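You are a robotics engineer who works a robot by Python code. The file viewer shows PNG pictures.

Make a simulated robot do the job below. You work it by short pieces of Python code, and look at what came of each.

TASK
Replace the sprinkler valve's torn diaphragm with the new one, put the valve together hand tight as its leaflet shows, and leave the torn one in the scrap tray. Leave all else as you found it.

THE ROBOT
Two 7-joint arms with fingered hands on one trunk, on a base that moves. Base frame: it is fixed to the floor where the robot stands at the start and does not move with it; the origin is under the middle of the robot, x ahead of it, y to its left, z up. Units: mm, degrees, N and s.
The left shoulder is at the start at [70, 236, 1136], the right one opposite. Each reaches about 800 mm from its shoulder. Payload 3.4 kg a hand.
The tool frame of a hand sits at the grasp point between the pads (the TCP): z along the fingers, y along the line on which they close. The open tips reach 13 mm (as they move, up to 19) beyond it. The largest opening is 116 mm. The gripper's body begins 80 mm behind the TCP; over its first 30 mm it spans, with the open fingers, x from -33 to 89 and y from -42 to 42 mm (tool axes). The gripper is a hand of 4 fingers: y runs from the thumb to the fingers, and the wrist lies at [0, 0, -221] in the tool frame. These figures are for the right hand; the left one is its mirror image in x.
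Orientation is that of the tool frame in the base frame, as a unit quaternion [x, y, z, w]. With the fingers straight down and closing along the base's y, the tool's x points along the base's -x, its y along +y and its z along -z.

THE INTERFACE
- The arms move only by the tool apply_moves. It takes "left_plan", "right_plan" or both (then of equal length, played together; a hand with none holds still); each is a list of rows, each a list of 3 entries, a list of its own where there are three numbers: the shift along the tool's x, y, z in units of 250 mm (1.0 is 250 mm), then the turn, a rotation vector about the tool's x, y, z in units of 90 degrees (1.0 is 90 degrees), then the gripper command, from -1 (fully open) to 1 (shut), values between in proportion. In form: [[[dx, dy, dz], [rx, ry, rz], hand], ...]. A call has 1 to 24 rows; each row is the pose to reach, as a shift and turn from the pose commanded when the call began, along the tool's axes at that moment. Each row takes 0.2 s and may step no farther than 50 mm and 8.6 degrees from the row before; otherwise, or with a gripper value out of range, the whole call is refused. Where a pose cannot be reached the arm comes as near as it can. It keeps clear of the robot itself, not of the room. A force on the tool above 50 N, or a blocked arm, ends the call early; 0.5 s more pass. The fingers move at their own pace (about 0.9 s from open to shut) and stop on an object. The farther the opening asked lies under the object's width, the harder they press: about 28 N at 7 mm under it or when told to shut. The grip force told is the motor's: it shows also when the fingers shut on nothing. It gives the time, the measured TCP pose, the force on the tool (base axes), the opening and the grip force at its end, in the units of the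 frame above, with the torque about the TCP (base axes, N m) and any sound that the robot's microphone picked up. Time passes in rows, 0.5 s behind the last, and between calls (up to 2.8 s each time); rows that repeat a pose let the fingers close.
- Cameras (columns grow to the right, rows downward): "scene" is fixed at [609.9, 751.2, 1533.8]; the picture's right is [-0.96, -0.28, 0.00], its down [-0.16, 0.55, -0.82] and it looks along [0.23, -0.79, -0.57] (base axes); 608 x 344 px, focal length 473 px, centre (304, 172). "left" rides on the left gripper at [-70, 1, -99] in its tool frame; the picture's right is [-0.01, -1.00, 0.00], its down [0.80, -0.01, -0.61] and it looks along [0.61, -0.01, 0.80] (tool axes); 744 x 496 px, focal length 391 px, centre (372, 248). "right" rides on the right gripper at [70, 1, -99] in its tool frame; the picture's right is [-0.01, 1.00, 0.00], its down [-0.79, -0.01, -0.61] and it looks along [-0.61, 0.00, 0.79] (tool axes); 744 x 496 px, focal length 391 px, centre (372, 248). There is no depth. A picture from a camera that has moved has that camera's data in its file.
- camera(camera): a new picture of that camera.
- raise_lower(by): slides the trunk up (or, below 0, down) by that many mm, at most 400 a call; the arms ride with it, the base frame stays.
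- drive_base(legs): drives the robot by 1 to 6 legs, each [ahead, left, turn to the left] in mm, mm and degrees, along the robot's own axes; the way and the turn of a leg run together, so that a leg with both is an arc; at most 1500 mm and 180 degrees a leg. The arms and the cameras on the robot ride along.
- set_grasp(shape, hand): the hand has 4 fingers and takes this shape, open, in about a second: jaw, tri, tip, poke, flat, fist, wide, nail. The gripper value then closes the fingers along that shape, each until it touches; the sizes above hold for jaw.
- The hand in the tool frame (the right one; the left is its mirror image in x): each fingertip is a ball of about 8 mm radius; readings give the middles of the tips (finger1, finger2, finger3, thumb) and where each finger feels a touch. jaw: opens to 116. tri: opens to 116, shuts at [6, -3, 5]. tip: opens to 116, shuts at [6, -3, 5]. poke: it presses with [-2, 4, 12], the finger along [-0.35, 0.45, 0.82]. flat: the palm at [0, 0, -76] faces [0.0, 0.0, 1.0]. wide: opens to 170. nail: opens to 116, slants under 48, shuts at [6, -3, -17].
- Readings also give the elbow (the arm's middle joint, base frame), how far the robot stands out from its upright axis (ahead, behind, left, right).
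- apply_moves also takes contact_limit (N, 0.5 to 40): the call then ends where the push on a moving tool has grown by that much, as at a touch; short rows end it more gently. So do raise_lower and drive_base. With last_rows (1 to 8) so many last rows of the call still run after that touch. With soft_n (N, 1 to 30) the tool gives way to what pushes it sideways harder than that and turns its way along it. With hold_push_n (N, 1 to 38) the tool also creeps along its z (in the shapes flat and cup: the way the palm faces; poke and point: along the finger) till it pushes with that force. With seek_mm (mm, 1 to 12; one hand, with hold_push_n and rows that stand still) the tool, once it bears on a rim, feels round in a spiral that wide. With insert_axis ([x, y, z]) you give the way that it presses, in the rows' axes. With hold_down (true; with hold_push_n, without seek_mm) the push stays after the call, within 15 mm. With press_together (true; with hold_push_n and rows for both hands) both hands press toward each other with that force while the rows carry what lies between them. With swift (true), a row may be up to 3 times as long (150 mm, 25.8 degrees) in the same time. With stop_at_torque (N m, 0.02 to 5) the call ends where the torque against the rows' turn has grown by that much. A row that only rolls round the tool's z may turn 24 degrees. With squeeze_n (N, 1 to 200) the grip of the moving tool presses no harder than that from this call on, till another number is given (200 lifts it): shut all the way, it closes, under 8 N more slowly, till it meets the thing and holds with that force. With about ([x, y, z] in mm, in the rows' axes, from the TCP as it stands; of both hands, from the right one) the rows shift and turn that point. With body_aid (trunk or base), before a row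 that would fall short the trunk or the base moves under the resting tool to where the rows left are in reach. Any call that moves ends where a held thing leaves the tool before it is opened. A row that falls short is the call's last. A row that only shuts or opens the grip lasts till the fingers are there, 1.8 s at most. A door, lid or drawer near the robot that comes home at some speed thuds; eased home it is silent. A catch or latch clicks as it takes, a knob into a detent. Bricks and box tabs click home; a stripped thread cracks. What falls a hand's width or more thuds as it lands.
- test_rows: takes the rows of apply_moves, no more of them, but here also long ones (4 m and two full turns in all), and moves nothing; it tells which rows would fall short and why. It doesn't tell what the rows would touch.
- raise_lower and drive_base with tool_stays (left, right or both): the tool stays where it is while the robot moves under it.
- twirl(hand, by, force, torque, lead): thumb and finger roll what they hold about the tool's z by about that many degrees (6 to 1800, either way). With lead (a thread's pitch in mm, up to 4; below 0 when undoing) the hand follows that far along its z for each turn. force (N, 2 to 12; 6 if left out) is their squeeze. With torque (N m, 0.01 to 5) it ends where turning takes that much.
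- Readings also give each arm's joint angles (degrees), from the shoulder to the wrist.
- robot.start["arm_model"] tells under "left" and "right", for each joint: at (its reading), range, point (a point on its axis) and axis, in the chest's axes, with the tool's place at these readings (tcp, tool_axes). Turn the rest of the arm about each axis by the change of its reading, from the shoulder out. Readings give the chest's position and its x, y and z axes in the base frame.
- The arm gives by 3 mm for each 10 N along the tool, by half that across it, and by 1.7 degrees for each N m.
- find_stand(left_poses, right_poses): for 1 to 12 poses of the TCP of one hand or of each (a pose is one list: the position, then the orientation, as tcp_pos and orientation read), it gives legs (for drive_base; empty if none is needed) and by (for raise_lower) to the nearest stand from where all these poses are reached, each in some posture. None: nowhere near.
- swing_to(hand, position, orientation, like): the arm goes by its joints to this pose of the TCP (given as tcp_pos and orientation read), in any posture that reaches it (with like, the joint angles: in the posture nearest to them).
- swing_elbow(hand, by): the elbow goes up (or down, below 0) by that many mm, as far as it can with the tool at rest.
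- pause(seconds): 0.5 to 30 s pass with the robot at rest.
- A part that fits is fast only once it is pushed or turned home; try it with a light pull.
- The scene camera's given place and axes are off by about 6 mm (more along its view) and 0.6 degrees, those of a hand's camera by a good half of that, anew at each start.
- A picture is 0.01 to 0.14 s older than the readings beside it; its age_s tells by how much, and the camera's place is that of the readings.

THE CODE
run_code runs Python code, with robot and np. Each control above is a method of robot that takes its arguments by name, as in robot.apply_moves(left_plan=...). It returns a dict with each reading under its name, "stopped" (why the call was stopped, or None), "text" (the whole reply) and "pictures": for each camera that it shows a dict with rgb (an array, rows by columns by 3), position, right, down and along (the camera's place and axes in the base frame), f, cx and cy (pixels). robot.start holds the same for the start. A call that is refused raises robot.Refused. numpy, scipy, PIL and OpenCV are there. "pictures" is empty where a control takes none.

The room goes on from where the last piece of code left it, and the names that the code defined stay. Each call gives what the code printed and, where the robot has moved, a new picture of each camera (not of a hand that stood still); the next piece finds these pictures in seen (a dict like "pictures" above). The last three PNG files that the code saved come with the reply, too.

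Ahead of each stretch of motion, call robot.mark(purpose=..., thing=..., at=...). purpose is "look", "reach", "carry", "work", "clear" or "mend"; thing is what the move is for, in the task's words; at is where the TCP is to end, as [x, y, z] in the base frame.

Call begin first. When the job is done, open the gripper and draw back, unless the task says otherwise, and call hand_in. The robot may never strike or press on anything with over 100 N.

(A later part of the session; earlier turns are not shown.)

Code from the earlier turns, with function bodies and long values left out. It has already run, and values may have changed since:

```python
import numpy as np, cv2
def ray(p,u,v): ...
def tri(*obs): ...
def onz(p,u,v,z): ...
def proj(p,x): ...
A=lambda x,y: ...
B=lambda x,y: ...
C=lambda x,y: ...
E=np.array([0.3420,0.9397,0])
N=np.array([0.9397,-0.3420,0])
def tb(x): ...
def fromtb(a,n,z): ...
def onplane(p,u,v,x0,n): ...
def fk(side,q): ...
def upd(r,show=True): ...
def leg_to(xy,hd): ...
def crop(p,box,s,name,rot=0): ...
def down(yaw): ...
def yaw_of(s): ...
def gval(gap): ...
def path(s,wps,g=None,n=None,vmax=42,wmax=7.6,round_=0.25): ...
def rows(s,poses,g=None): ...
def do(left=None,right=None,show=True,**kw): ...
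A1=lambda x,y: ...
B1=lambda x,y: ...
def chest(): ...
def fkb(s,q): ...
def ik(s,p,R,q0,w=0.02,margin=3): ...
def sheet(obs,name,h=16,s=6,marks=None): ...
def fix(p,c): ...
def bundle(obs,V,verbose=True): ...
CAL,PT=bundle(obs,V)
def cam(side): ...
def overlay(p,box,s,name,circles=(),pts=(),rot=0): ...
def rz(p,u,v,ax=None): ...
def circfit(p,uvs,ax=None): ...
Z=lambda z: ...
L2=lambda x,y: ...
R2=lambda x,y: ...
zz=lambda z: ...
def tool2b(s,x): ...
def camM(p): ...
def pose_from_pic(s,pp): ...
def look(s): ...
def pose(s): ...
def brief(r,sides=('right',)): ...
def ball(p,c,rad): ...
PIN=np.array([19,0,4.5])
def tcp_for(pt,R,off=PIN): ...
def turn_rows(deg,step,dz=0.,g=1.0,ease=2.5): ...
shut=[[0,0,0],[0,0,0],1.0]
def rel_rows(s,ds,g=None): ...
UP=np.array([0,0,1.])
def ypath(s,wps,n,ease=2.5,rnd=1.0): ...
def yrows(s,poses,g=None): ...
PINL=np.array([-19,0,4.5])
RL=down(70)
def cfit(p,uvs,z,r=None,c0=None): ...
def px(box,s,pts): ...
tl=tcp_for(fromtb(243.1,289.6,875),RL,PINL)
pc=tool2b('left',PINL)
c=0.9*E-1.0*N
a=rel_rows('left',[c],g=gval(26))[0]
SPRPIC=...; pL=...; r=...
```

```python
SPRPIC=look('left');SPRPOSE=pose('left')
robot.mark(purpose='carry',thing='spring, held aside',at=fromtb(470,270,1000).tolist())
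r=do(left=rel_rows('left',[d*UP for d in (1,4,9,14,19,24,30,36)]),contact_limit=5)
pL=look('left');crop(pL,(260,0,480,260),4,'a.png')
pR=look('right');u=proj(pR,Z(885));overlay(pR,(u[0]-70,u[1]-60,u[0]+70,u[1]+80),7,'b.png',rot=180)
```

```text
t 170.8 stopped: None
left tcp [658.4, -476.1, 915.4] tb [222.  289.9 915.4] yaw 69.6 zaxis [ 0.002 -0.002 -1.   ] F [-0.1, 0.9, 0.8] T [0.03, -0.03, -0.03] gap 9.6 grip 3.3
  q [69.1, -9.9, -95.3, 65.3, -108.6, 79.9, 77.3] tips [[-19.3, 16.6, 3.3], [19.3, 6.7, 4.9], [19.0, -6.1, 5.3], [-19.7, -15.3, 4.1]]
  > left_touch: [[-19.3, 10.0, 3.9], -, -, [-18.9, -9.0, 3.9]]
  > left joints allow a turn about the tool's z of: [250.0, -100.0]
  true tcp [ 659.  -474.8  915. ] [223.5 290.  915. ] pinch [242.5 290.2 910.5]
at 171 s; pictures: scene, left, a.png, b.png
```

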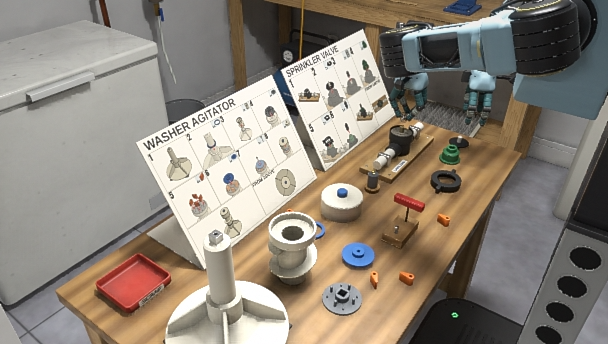

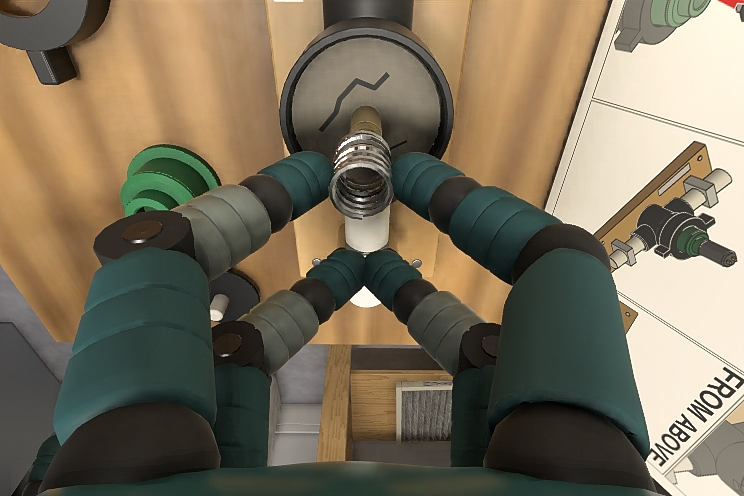

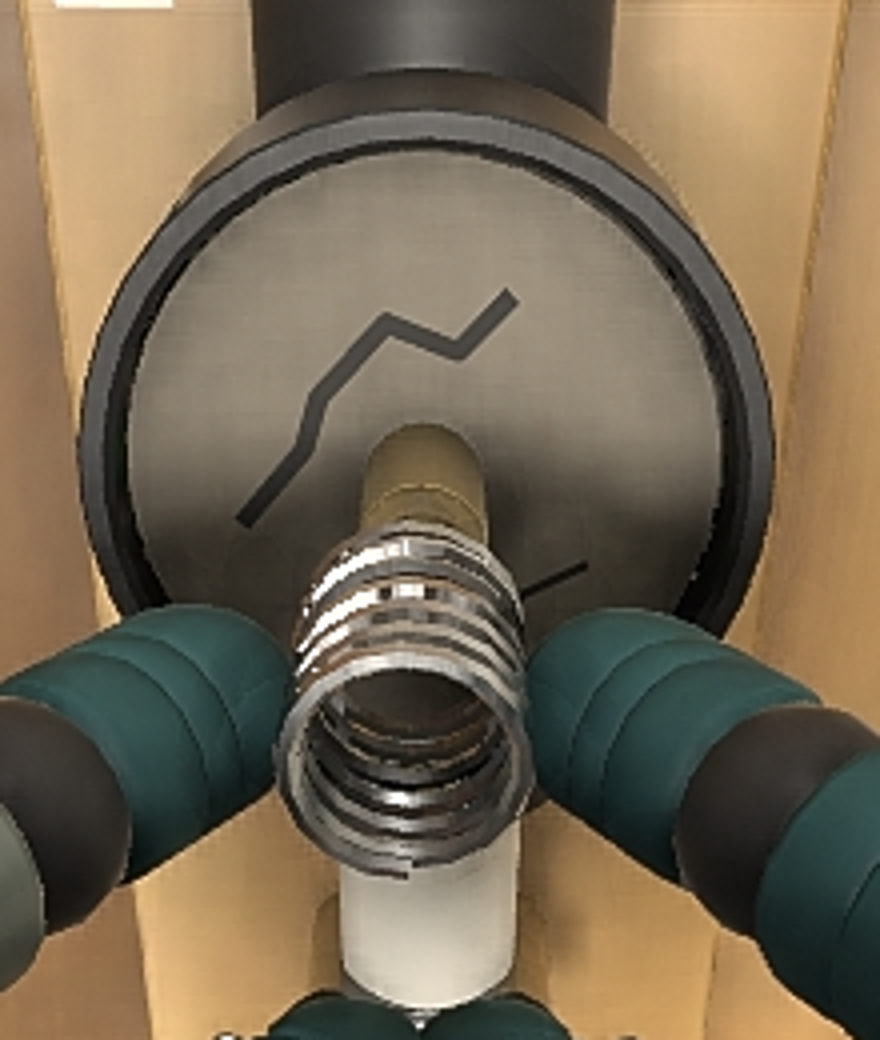

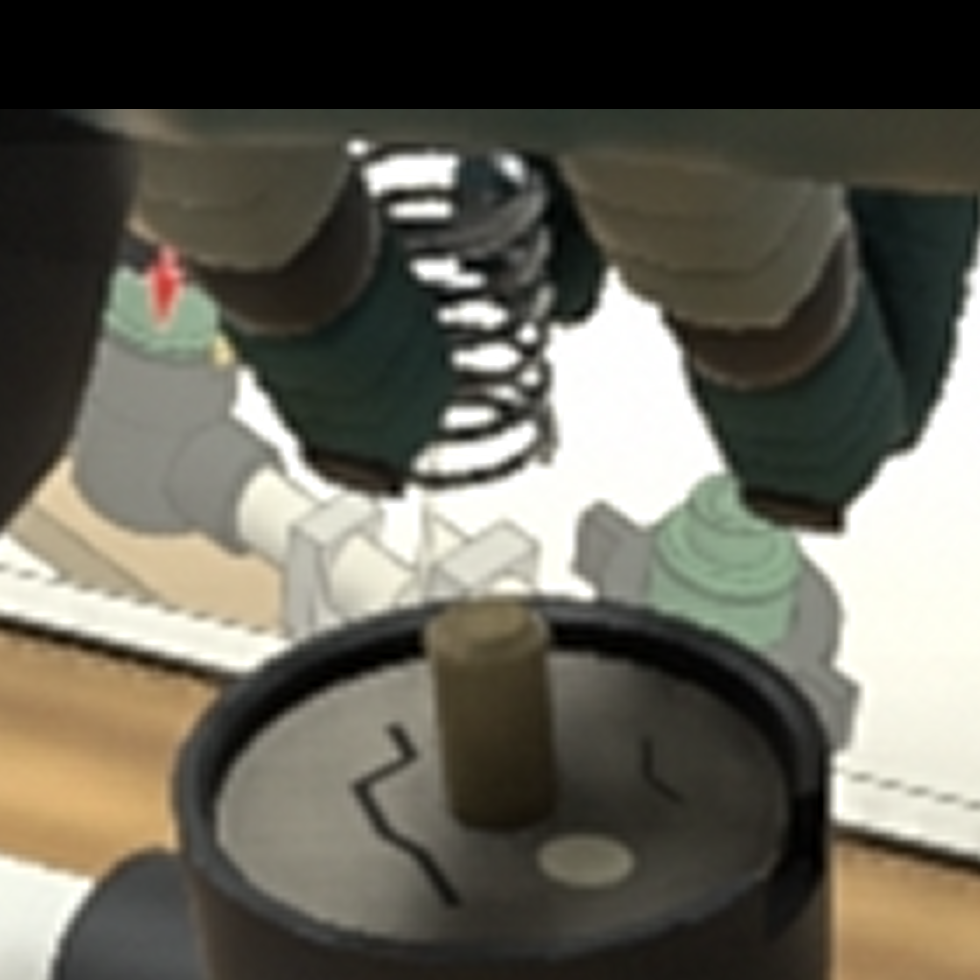

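```python
look('left');look('right')
pl0=pose('left')[0];R=down(-20)
pll=path('left',[(pl0+[0,0,25]+20*E,RL),(fromtb(560,275,1020),RL)],n=11);pll+=[pll[-1]]*3
tr=tcp_for(Z(905),R)
prr=path('right',[(fromtb(190,215,935),down(-10)),(tr+[0,0,15],R),(tr,R)],n=10);prr=[pose('right')]*4+prr
tx=robot.test_rows(left_plan=rows('left',pll),right_plan=rows('right',prr))['text'];print(tx.split('\n')[0])
if 'every row' in tx:
    robot.mark(purpose='reach',thing='torn diaphragm',at=tcp_for(Z(874.5),R).tolist())
    r=do(left=rows('left',pll),right=rows('right',prr,g=gval(28)),squeeze_n=14)
    pR=look('right');overlay(pR,(250,20,470,240),5,'a.png',[(Z(863),33.8,'red'),(Z(858),6,'yellow'),(Z(877),6,'cyan')])
```

```text
every row is in reach
t 174.6 stopped: None
left tcp [758.9, -149.8, 1019.9] tb [ 563.   272.8 1019.9] yaw 70.2 zaxis [ 0.001 -0.002 -1.   ] F [0.7, 0.0, 0.2] T [-0.04, -0.04, 0.04] gap 8.6 grip 5.9
  q [78.0, 62.1, -87.1, 123.4, -99.2, 86.4, 61.5] tips [[-19.3, 16.6, 3.3], [19.3, 6.7, 4.9], [19.0, -6.1, 5.3], [-19.3, -14.3, 4.5]]
right tcp [684.2, -462.8, 912.8] tb [243.4 309.6 912.8] yaw -20.0 zaxis [ 0.004 -0.004 -1.   ] F [-0.7, -0.5, 0.2] T [-0.01, -0.03, -0.01] gap 26.5 grip 0.0
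  q [81.1, 33.6, -107.9, 101.3, 77.0, -69.3, -18.2] tips [[19.4, 22.6, 4.7], [-18.8, 21.3, 4.4], [-19.4, -22.5, 4.9], [19.2, -21.9, 5.3]]
  > left_touch: [[-19.4, 10.4, 4.7], -, -, [-20.1, -8.8, 3.8]]
  > left joints allow a turn about the tool's z of: [230.0, -110.0]
  > right joints allow a turn about the tool's z of: [190.0, -150.0]
  true tcp [ 758.1 -149.7 1019.2] [ 562.9  272.  1019.2] pinch [ 581.9  272.  1014.7]
  true tcp [ 686.5 -464.4  911.6] [242.7 312.4 911.6] pinch [242.7 293.4 907. ]
at 175 s; pictures: scene, right, left, a.png
```

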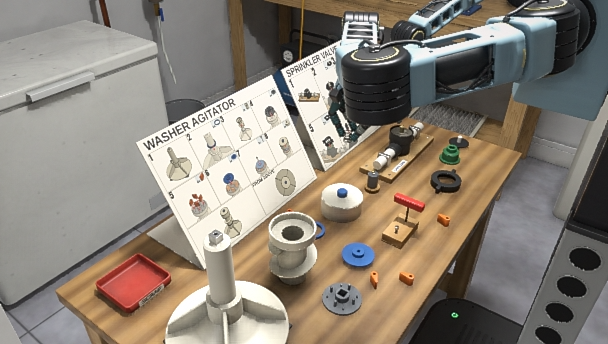

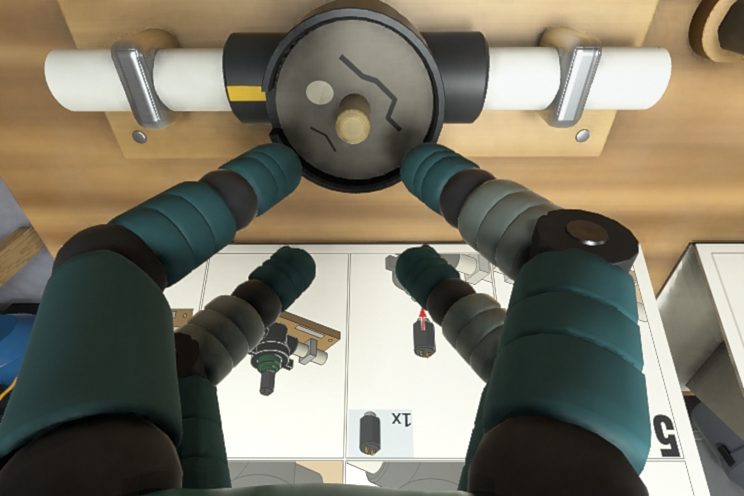

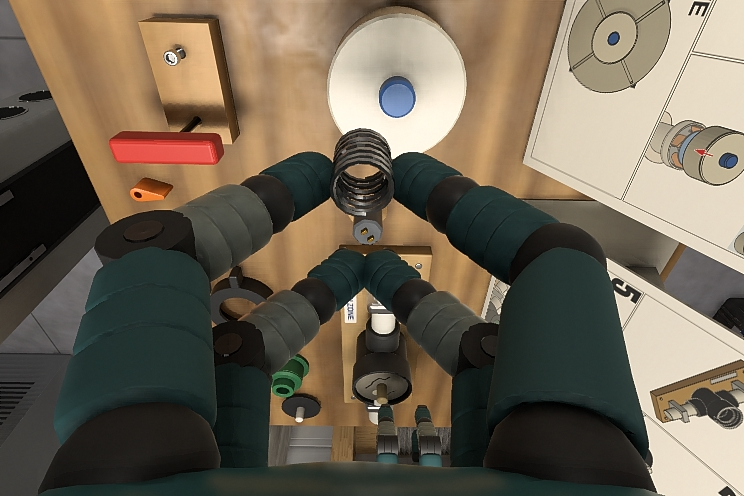

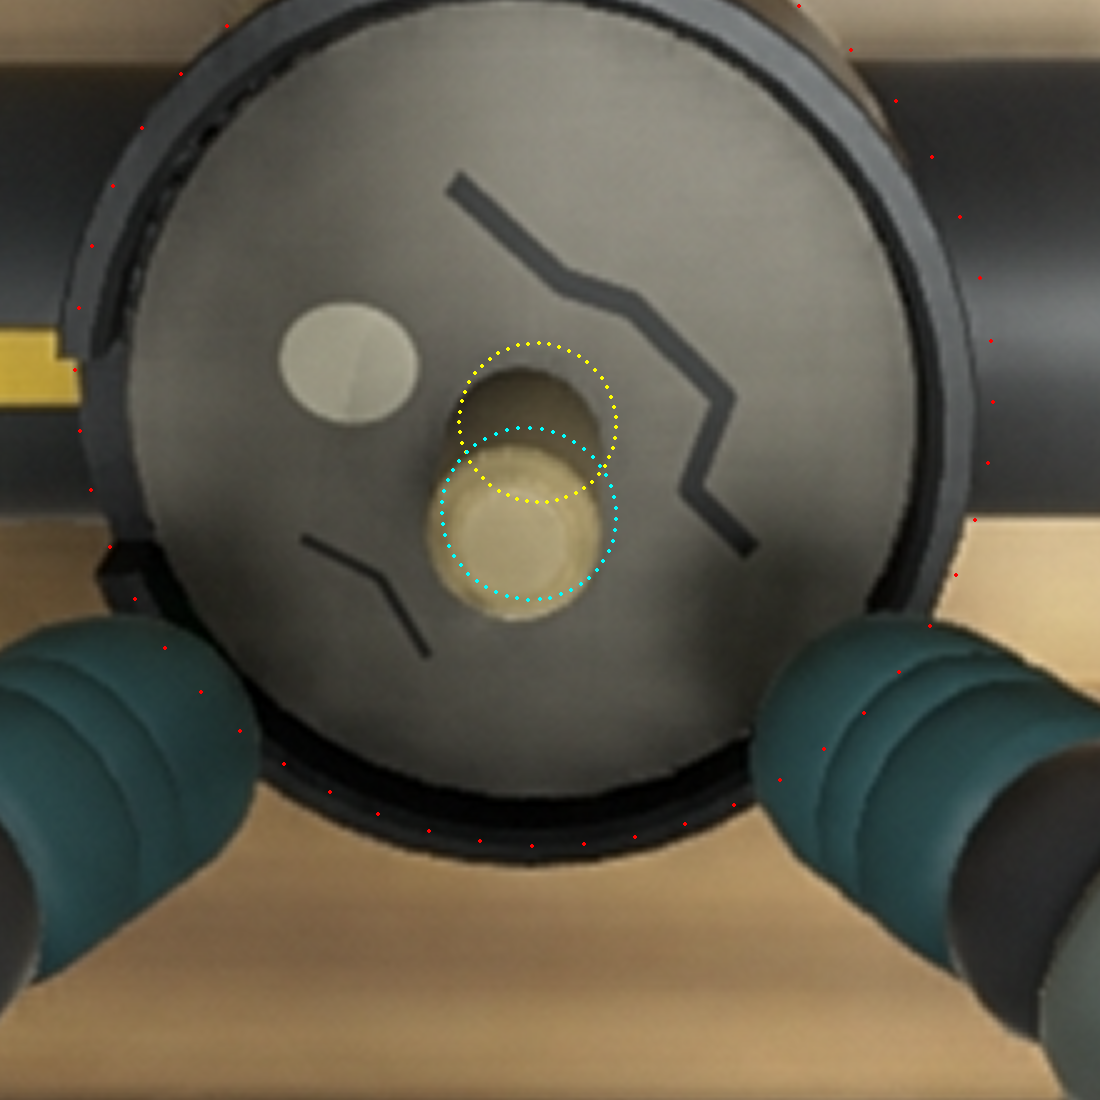

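```python
c=cfit(pR,px((250,20),5,[(428,532),(600,532),(514,444),(514,621)]),877)
cfit(pR,px((250,20),5,[(128,400),(918,400),(524,0),(524,797)]),858)
tr=tcp_for(np.r_[c[:2],874.5],R)
r=do(right=rows('right',path('right',[(tr,R)],n=5),g=gval(24)))
pR=look('right');pc=tool2b('right',PIN)
overlay(pR,(250,40,470,260),5,'a.png',[(np.r_[pc[:2],877],6,'cyan'),(np.r_[pc[:2],863],33.8,'red')])
```

```text
centre tb [242.  291.9 877. ] r 6.1 res [-0.2 -0.2  0.2  0.2]
  centre tb [241.9 292.3 858. ] r 30.1 res [ 0.1  0.1 -0.1 -0. ]
t 176.1 stopped: None
right tcp [683.1, -463.8, 881.7] tb [242.1 308.9 881.7] yaw -19.9 zaxis [ 0.001  0.003 -1.   ] F [0.6, -0.4, -0.1] T [0.01, -0.01, 0.03] gap 23.2 grip 0.1
  q [78.5, 32.1, -110.4, 97.8, 75.6, -65.3, -19.0] tips [[19.1, 19.5, 5.4], [-18.6, 19.7, 2.9], [-19.7, -18.5, 4.1], [19.4, -19.9, 5.6]]
  > left_touch: [[-18.7, 10.6, 4.4], -, -, [-19.5, -9.1, 3.7]]
  > right joints allow a turn about the tool's z of: [200.0, -150.0]
  true tcp [ 682.7 -464.3  879.2] [241.5 308.8 879.2] pinch [241.5 289.8 874.7]
at 176 s; pictures: scene, right, a.png
```

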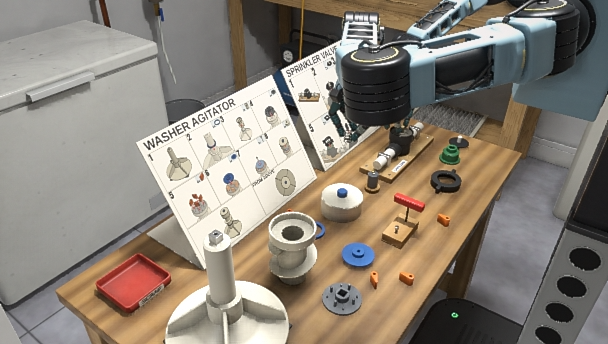

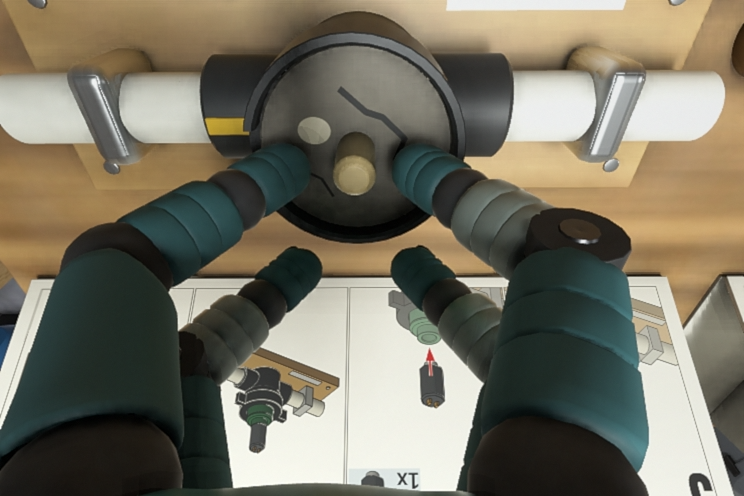

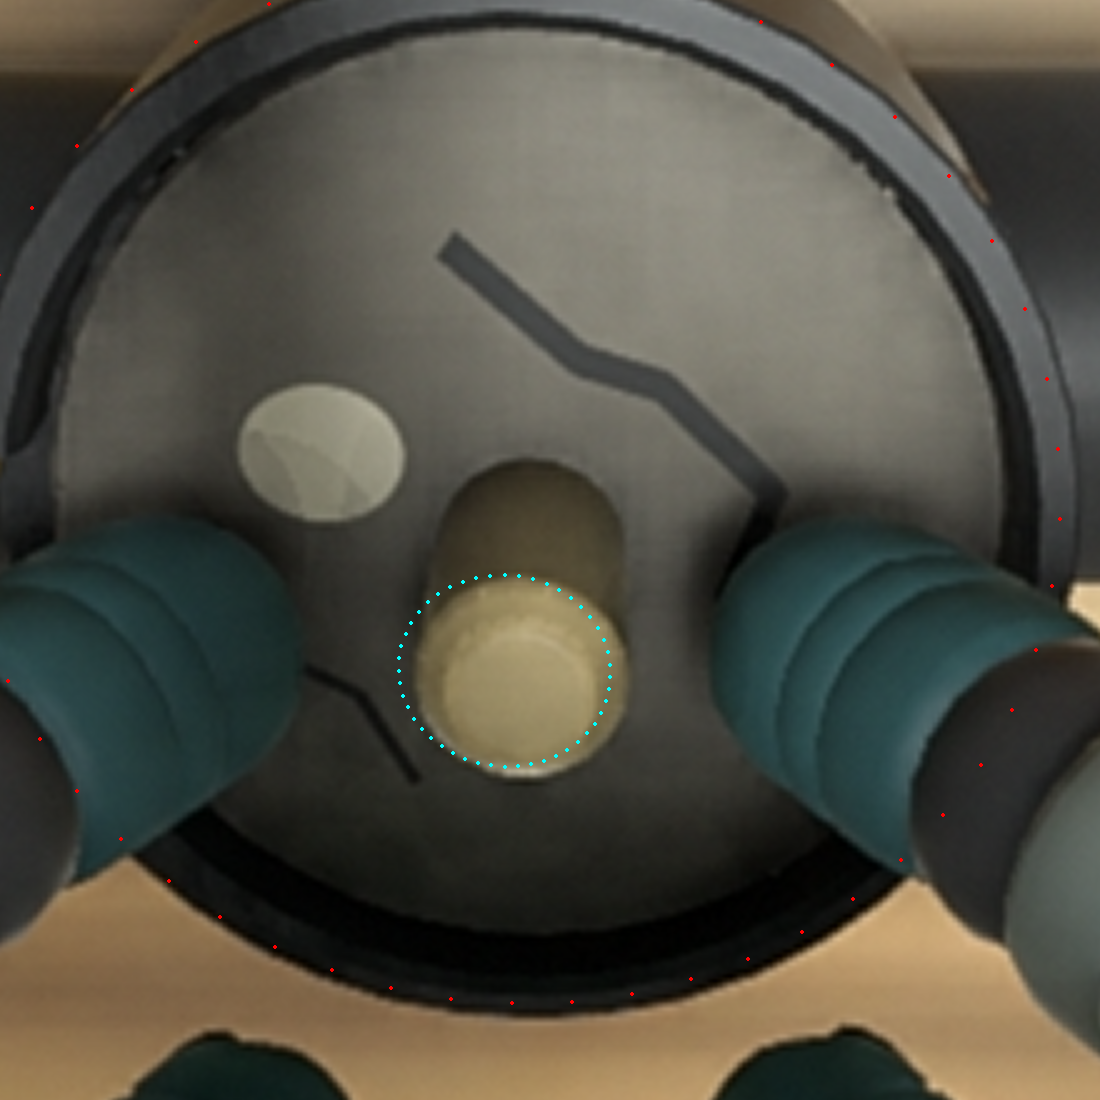

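```python
a=rel_rows('right',[0.9*E+0.3*N],g=gval(18))[0]
r=do(right=[a,[a[0],a[1],1.0],[a[0],a[1],1.0]],squeeze_n=24,show=False)
r=do(right=[shut])
DIAPOSE=pose('right');DIAPIC=look('right')
if r['right_grip_force']>5:
    robot.mark(purpose='carry',thing='torn diaphragm out of the valve',at=fromtb(405,190,805).tolist())
    r=do(right=rel_rows('right',[d*UP for d in (1,3,6,10,15,20,25,30)]),contact_limit=12)
    pR=look('right');crop(pR,(230,0,480,260),4,'a.png')
    pL=look('left');crop(pL,(330,330,440,460),7,'b.png',180)
```

```text
t 178.9 stopped: None
right tcp [683.7, -462.7, 880.3] tb [243.3 309.1 880.3] yaw -20.0 zaxis [-0.     0.004 -1.   ] F [0.0, 0.1, 0.5] T [0.02, -0.01, -0.01] gap 7.0 grip 24.1
  q [78.5, 31.8, -110.4, 97.5, 75.6, -65.2, -18.9] tips [[18.5, 10.5, 3.0], [-19.4, 5.2, 3.6], [-19.3, -5.1, 3.7], [19.1, -11.0, 3.0]]
  > left_mean force: [-0.34, 0.24, 0.17]
  > left_touch: [[-19.1, 10.6, 3.9], -, -, [-20.0, -9.2, 3.5]]
  > right_mean force: [0.34, 0.15, -0.21]
  > right_touch: [[20.0, 5.7, 2.6], -, -, [19.4, -5.8, 3.4]]
  > right joints allow a turn about the tool's z of: [200.0, -150.0]
  true tcp [ 684.7 -463.8  878. ] [242.6 310.5 878. ] pinch [242.6 291.5 873.5]
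t 181.1 stopped: None
right tcp [683.5, -464.4, 910.6] tb [241.6 309.5 910.6] yaw -19.9 zaxis [ 0.001  0.004 -1.   ] F [-0.3, 0.8, -0.5] T [0.01, 0.0, 0.0] gap 7.0 grip 24.3
  q [81.2, 33.8, -108.6, 101.3, 77.5, -68.4, -18.5] tips [[18.5, 10.5, 3.0], [-19.4, 5.2, 3.6], [-19.3, -5.1, 3.7], [19.1, -11.0, 3.0]]
  > left_touch: [[-18.7, 10.6, 4.2], -, -, [-19.9, -8.7, 3.6]]
  > right_touch: [[19.9, 5.8, 2.5], -, -, [20.5, -5.4, 2.9]]
  > right joints allow a turn about the tool's z of: [190.0, -150.0]
  true tcp [ 684.3 -463.9  908.9] [242.4 310.1 908.9] pinch [242.4 291.1 904.4]
at 181 s; pictures: scene, right, a.png, b.png
```

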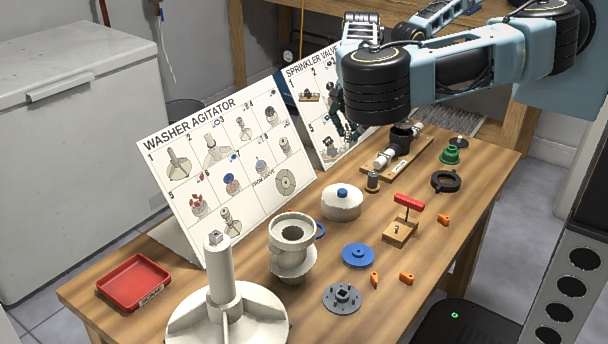

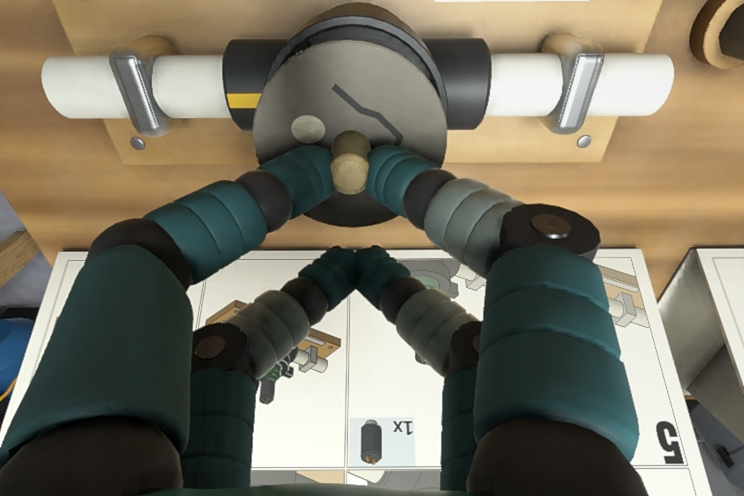

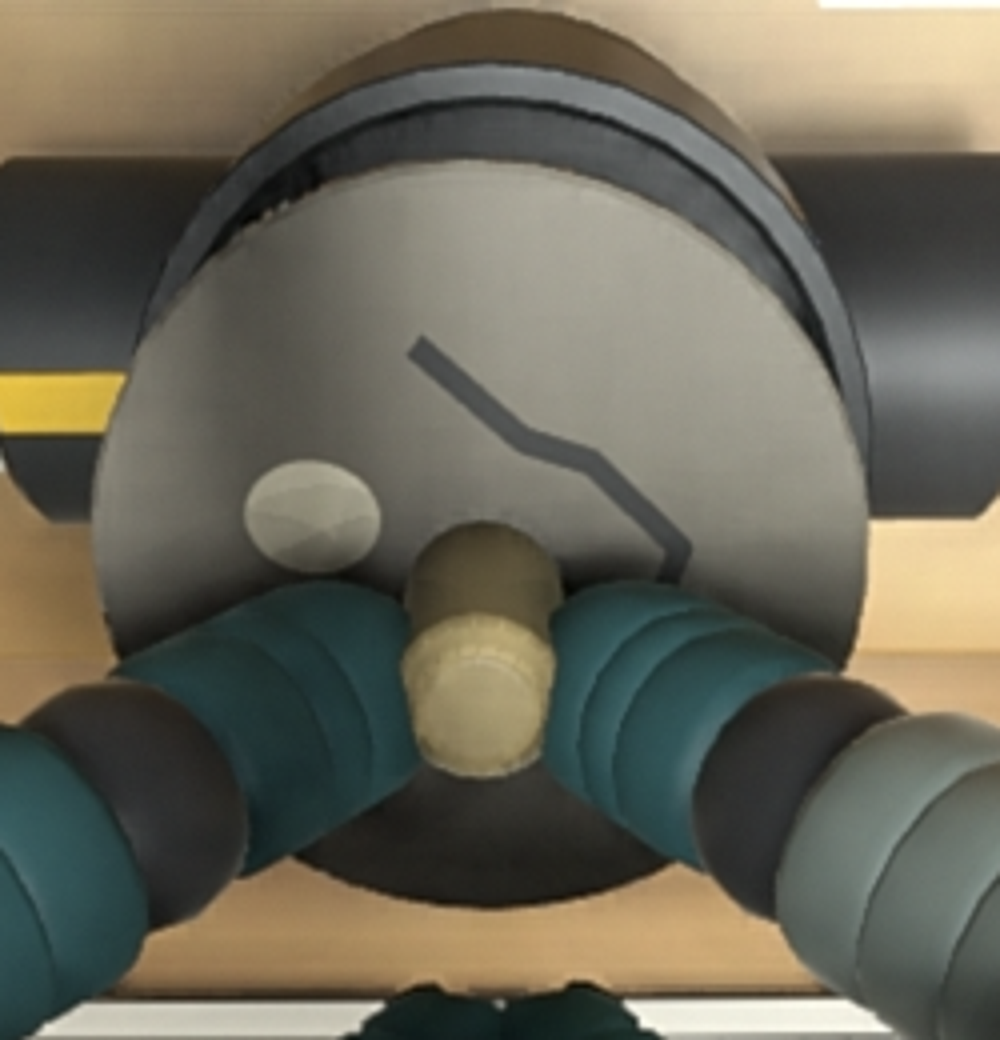

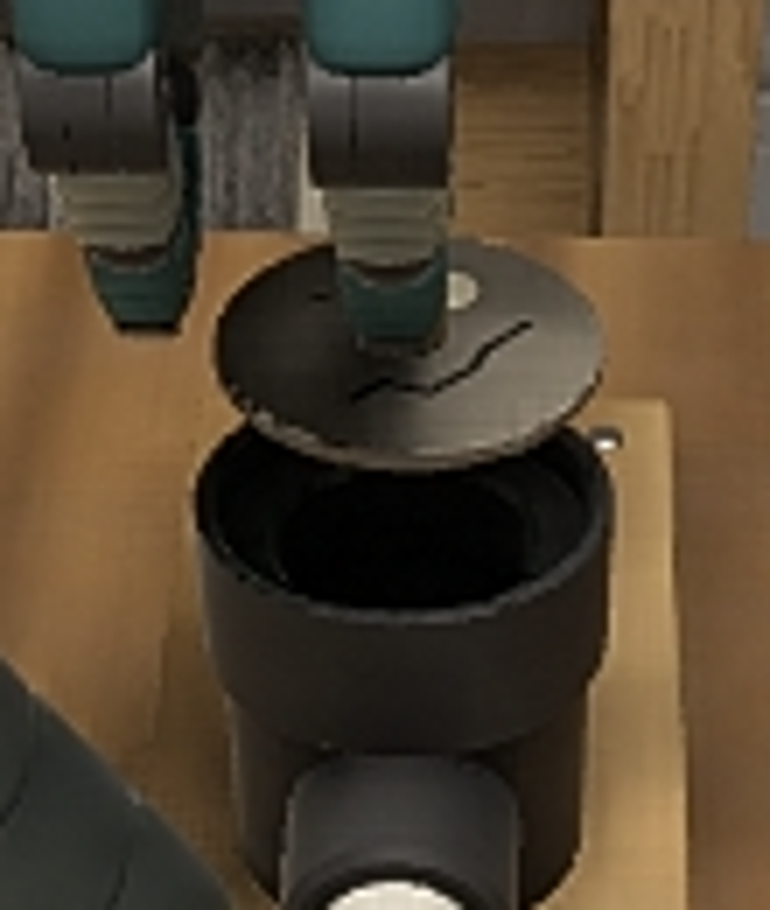

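```python
R=down(-20);TP_=tcp_for(fromtb(402,178,799),R)
robot.mark(purpose='carry',thing='torn diaphragm to the table',at=TP_.tolist())
p0=pose('right')[0]
pl=path('right',[(fromtb(330,225,905),R),(TP_+[0,0,55],R),(TP_+[0,0,9],R)],n=9)
tx=robot.test_rows(right_plan=rows('right',pl))['text'];print(tx.split('\n')[0])
if 'every row' in tx:
    r=do(right=rows('right',pl),show=False)
    r=do(right=[[[0,0,d/250],[0,0,0],1.0] for d in (4,7,9,11,13,15)],contact_limit=2)
```

```text
every row is in reach
t 184.9 stopped: stopped in row 5 (right hand): the force on the tool changed by as much as was asked; the commanded pose now lies on the row's line, as far along as the tool got
right tcp [633.2, -274.3, 805.5] tb [403.1 197.2 805.5] yaw -20.1 zaxis [-0.001 -0.001 -1.   ] F [0.5, 0.5, 1.0] T [0.02, -0.02, 0.04] gap 6.9 grip 23.6
  q [64.4, 1.8, -114.4, 85.2, 63.8, -65.2, 5.4] tips [[18.5, 10.5, 3.0], [-19.4, 5.2, 3.6], [-19.3, -5.1, 3.7], [19.1, -11.0, 3.0]]
  > left_touch: [[-19.5, 10.4, 3.8], -, -, [-20.4, -8.8, 3.7]]
  > right_touch: [[20.1, 5.1, 3.0], -, -, [19.7, -6.2, 2.9]]
  > right joints allow a turn about the tool's z of: [210.0, -180.0]
  > stopped in row 5 (right hand): the force on the tool changed by as much as was asked; the commanded pose now lies on the row's line, as far along as the tool got
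  true tcp [ 633.1 -273.9  804.3] [403.4 197.  804.3] pinch [403.4 178.  799.8]
at 185 s; pictures: scene, right
```

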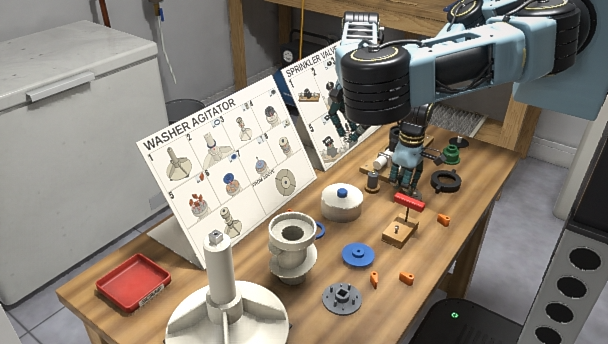

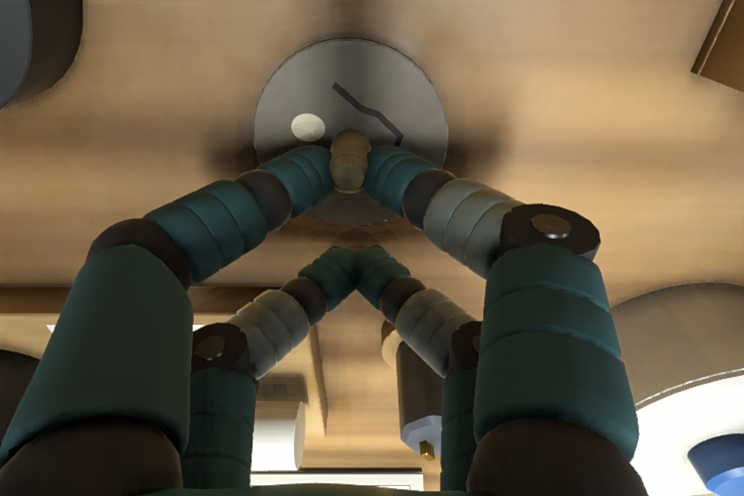

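```python
TORN=tool2b('right',PIN)
robot.mark(purpose='clear',thing='torn diaphragm',at=(pose('right')[0]+[0,0,55]).tolist())
r=do(right=[[[0,0,0],[0,0,0],gval(28)]],show=False)
p0=pose('right')[0];ND=np.r_[PT['stem'][:2],800]
tr=tcp_for(ND+[0,0,28],R)
pl=path('right',[(p0+[0,0,55],R),(np.r_[tr[:2]+25*E[:2],866],R),(tr+[0,0,12],R),(tr,R)],n=13)
tx=robot.test_rows(right_plan=rows('right',pl))['text'];print(tx.split('\n')[0])
if 'every row' in tx:
    robot.mark(purpose='reach',thing='new diaphragm',at=tcp_for(ND,R).tolist())
    r=do(right=rows('right',pl))
    pR=look('right');overlay(pR,(250,0,470,220),5,'a.png',[(np.r_[ND[:2],784.5],30,'red'),(np.r_[ND[:2],803.5],6,'cyan')])
```

```text
every row is in reach
t 188.9 stopped: None
right tcp [512.2, -584.7, 834.1] tb [ 70.  189.7 834.1] yaw -20.0 zaxis [-0.001  0.    -1.   ] F [0.2, -0.1, -0.5] T [0.0, 0.01, -0.02] gap 28.5 grip 0.0
  q [73.6, 68.4, -122.4, 119.7, 55.7, -53.9, -25.0] tips [[19.1, 22.2, 3.4], [-19.6, 22.4, 4.9], [-19.2, -21.9, 5.1], [19.2, -22.4, 4.0]]
  > left_touch: [[-18.8, 9.3, 3.3], -, -, [-19.7, -8.2, 3.7]]
  > right joints allow a turn about the tool's z of: [200.0, -150.0]
  true tcp [ 512.7 -583.8  832.4] [ 71.  189.9 832.4] pinch [ 71.  170.8 827.9]
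at 189 s; pictures: scene, right, a.png
```

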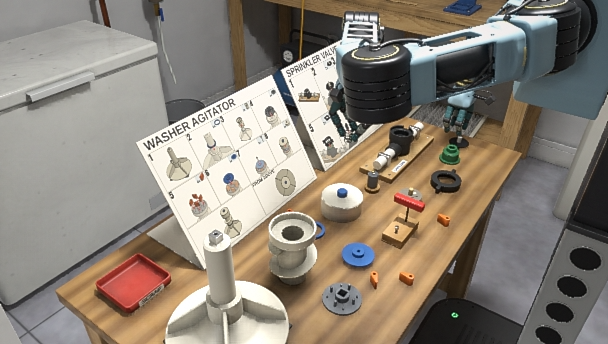

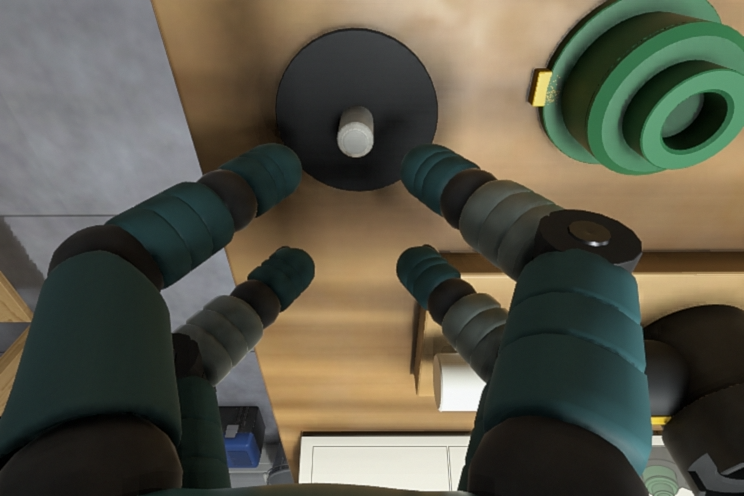

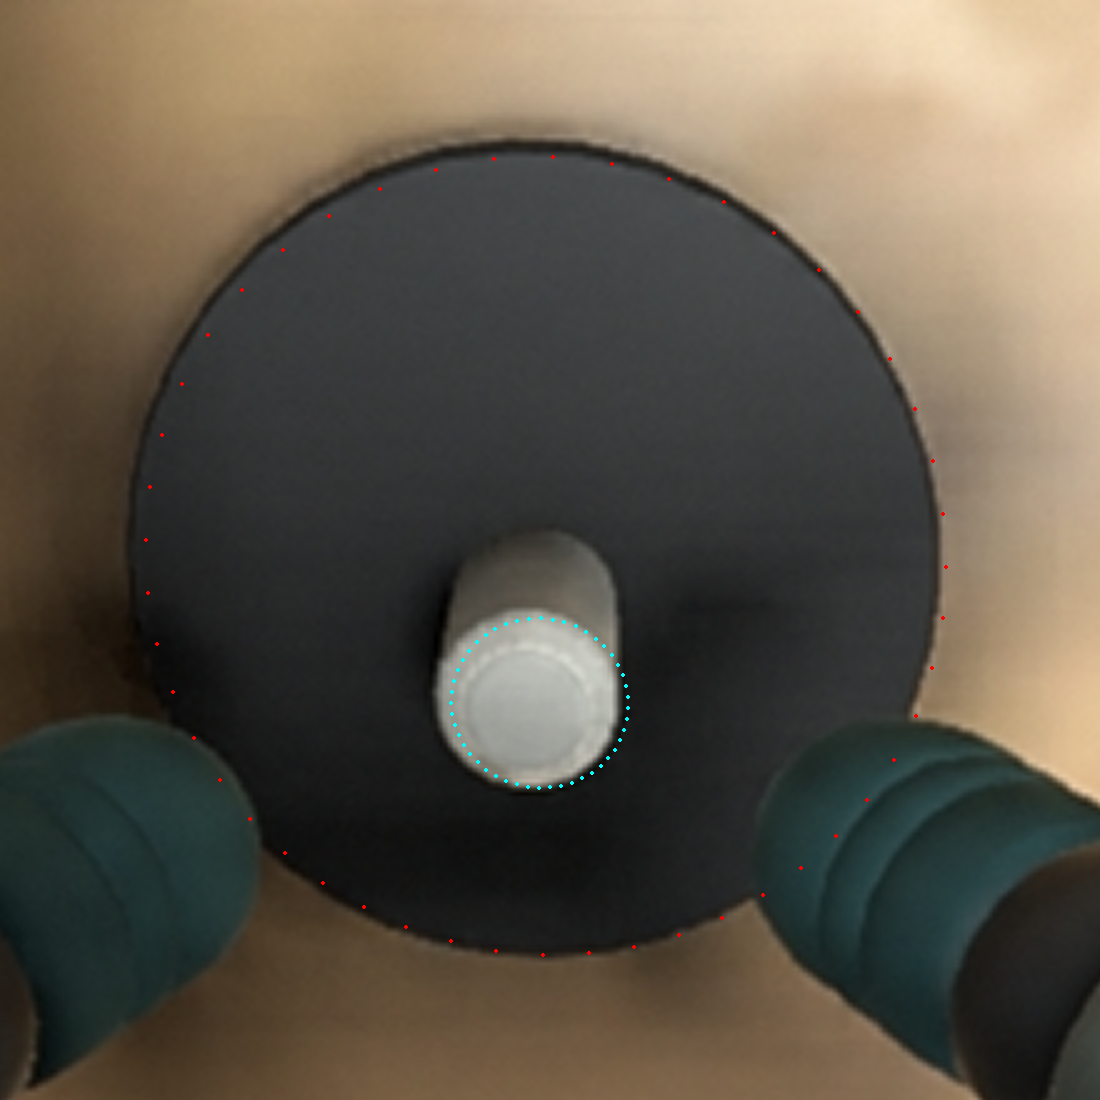

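```python
c=cfit(pR,px((250,0),5,[(436,697),(619,697),(527,608),(527,790)]),803.5)
c2=cfit(pR,px((250,0),5,[(130,550),(938,550),(535,152),(535,957)]),785)
tr=tcp_for(np.r_[(c[:2]+c2[:2])/2,800.5],R)
r=do(right=rows('right',path('right',[(tr,R)],n=5),g=gval(24)))
pR=look('right');pc=tool2b('right',PIN)
overlay(pR,(250,20,470,240),5,'a.png',[(pc+[0,0,3],6,'cyan'),(pc-[0,0,16],30,'red')])
```

```text
centre tb [ 71.4 171.7 803.5] r 6.3 res [-0.1 -0.1  0.1  0.1]
  centre tb [ 71.4 171.8 785. ] r 30.2 res [ 0.  0. -0. -0.]
t 190.7 stopped: None
right tcp [513.5, -582.8, 805.8] tb [ 72.2 190.3 805.8] yaw -20.0 zaxis [-0.002  0.001 -1.   ] F [-0.4, -1.0, 0.4] T [-0.01, 0.0, -0.01] gap 22.8 grip 0.0
  q [69.8, 64.6, -122.5, 114.6, 53.8, -50.4, -23.4] tips [[19.6, 19.8, 5.0], [-18.0, 19.9, 5.0], [-18.6, -20.0, 5.0], [17.4, -19.6, 4.8]]
  > left_touch: [[-19.7, 10.4, 5.5], -, -, [-19.6, -7.7, 3.6]]
  > right joints allow a turn about the tool's z of: [200.0, -160.0]
  true tcp [ 513.7 -584.2  804.6] [ 71.  190.9 804.6] pinch [ 71.  171.9 800.2]
at 191 s; pictures: scene, right, a.png
```

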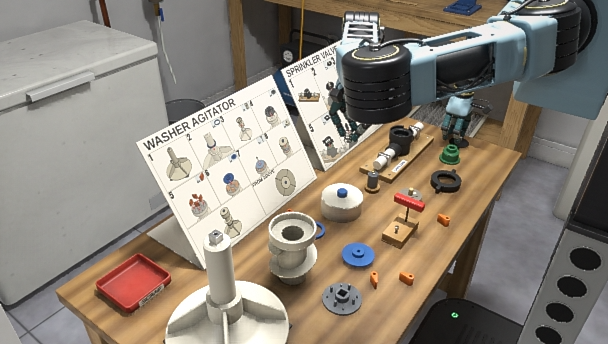

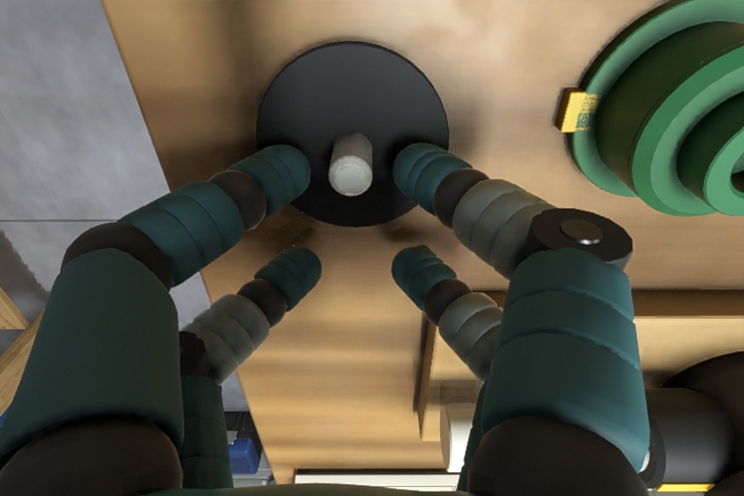

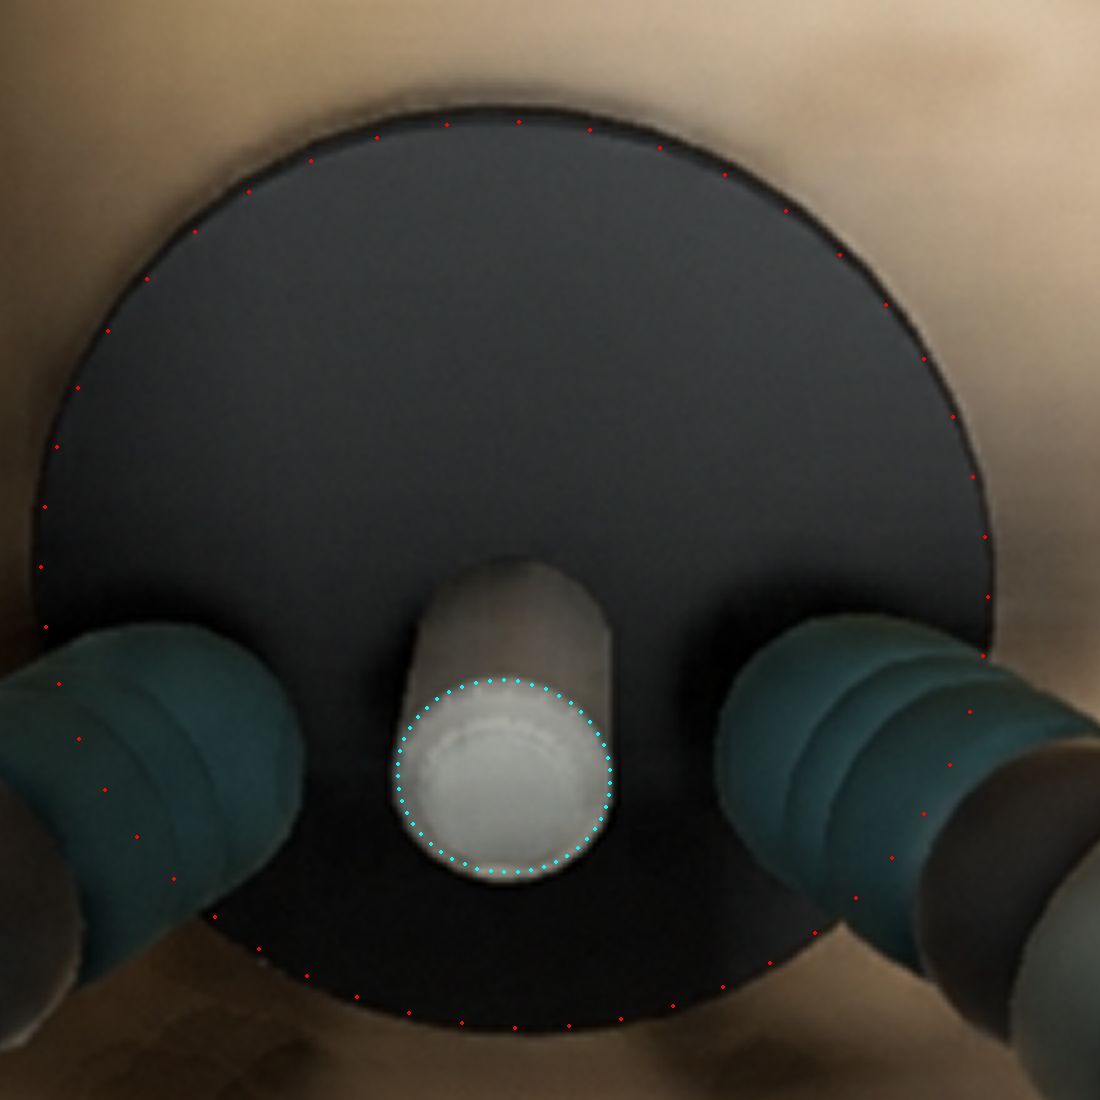

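```python
r=do(right=[shut,shut],squeeze_n=24,show=False)
r=do(right=[shut]) if r['right_grip_force']<10 else r
print(r['right_grip_force'],r.get('right_touch'))
look('right');p0=pose('right')[0]
tr=tcp_for(Z(889),R)
robot.mark(purpose='carry',thing='new diaphragm into the valve',at=tcp_for(Z(874),R).tolist())
pl=path('right',[(p0+[0,0,45],R),(fromtb(120,225,905),R),(tr+[0,0,18],R),(tr,R)],n=13)
r=do(right=rows('right',pl))
pR=look('right');pc=tool2b('right',PIN)
overlay(pR,(240,0,470,240),5,'a.png',[(pc+[0,0,3],6,'cyan'),(pc-[0,0,15.5],30.2,'yellow'),(np.r_[pc[:2],863],33.8,'red')])
pL=look('left');crop(pL,(330,330,440,460),7,'b.png',180)
```

```text
20.8 [[18.6, 7.6, 4.3], None, None, [20.4, -4.1, 3.5]]
t 195.3 stopped: None
right tcp [683.1, -462.0, 896.6] tb [243.7 308.3 896.6] yaw -19.9 zaxis [ 0.003  0.    -1.   ] F [0.1, 0.6, -0.1] T [0.02, 0.0, 0.0] gap 5.0 grip 24.0
  q [78.6, 32.9, -108.3, 99.5, 75.2, -67.6, -18.4] tips [[18.4, 11.6, 3.5], [-18.7, 4.7, 3.3], [-19.6, -4.5, 3.8], [19.2, -9.0, 3.6]]
  > left_touch: [[-19.8, 10.0, 3.8], -, -, [-19.5, -7.5, 3.6]]
  > right_touch: [[19.7, 6.8, 3.8], -, -, [19.4, -3.6, 4.1]]
  > right joints allow a turn about the tool's z of: [240.0, -150.0]
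  true tcp [ 684.6 -462.7  894.4] [243.6 310.  894.4] pinch [243.6 291.  889.9]
at 195 s; pictures: scene, right, a.png, b.png
```

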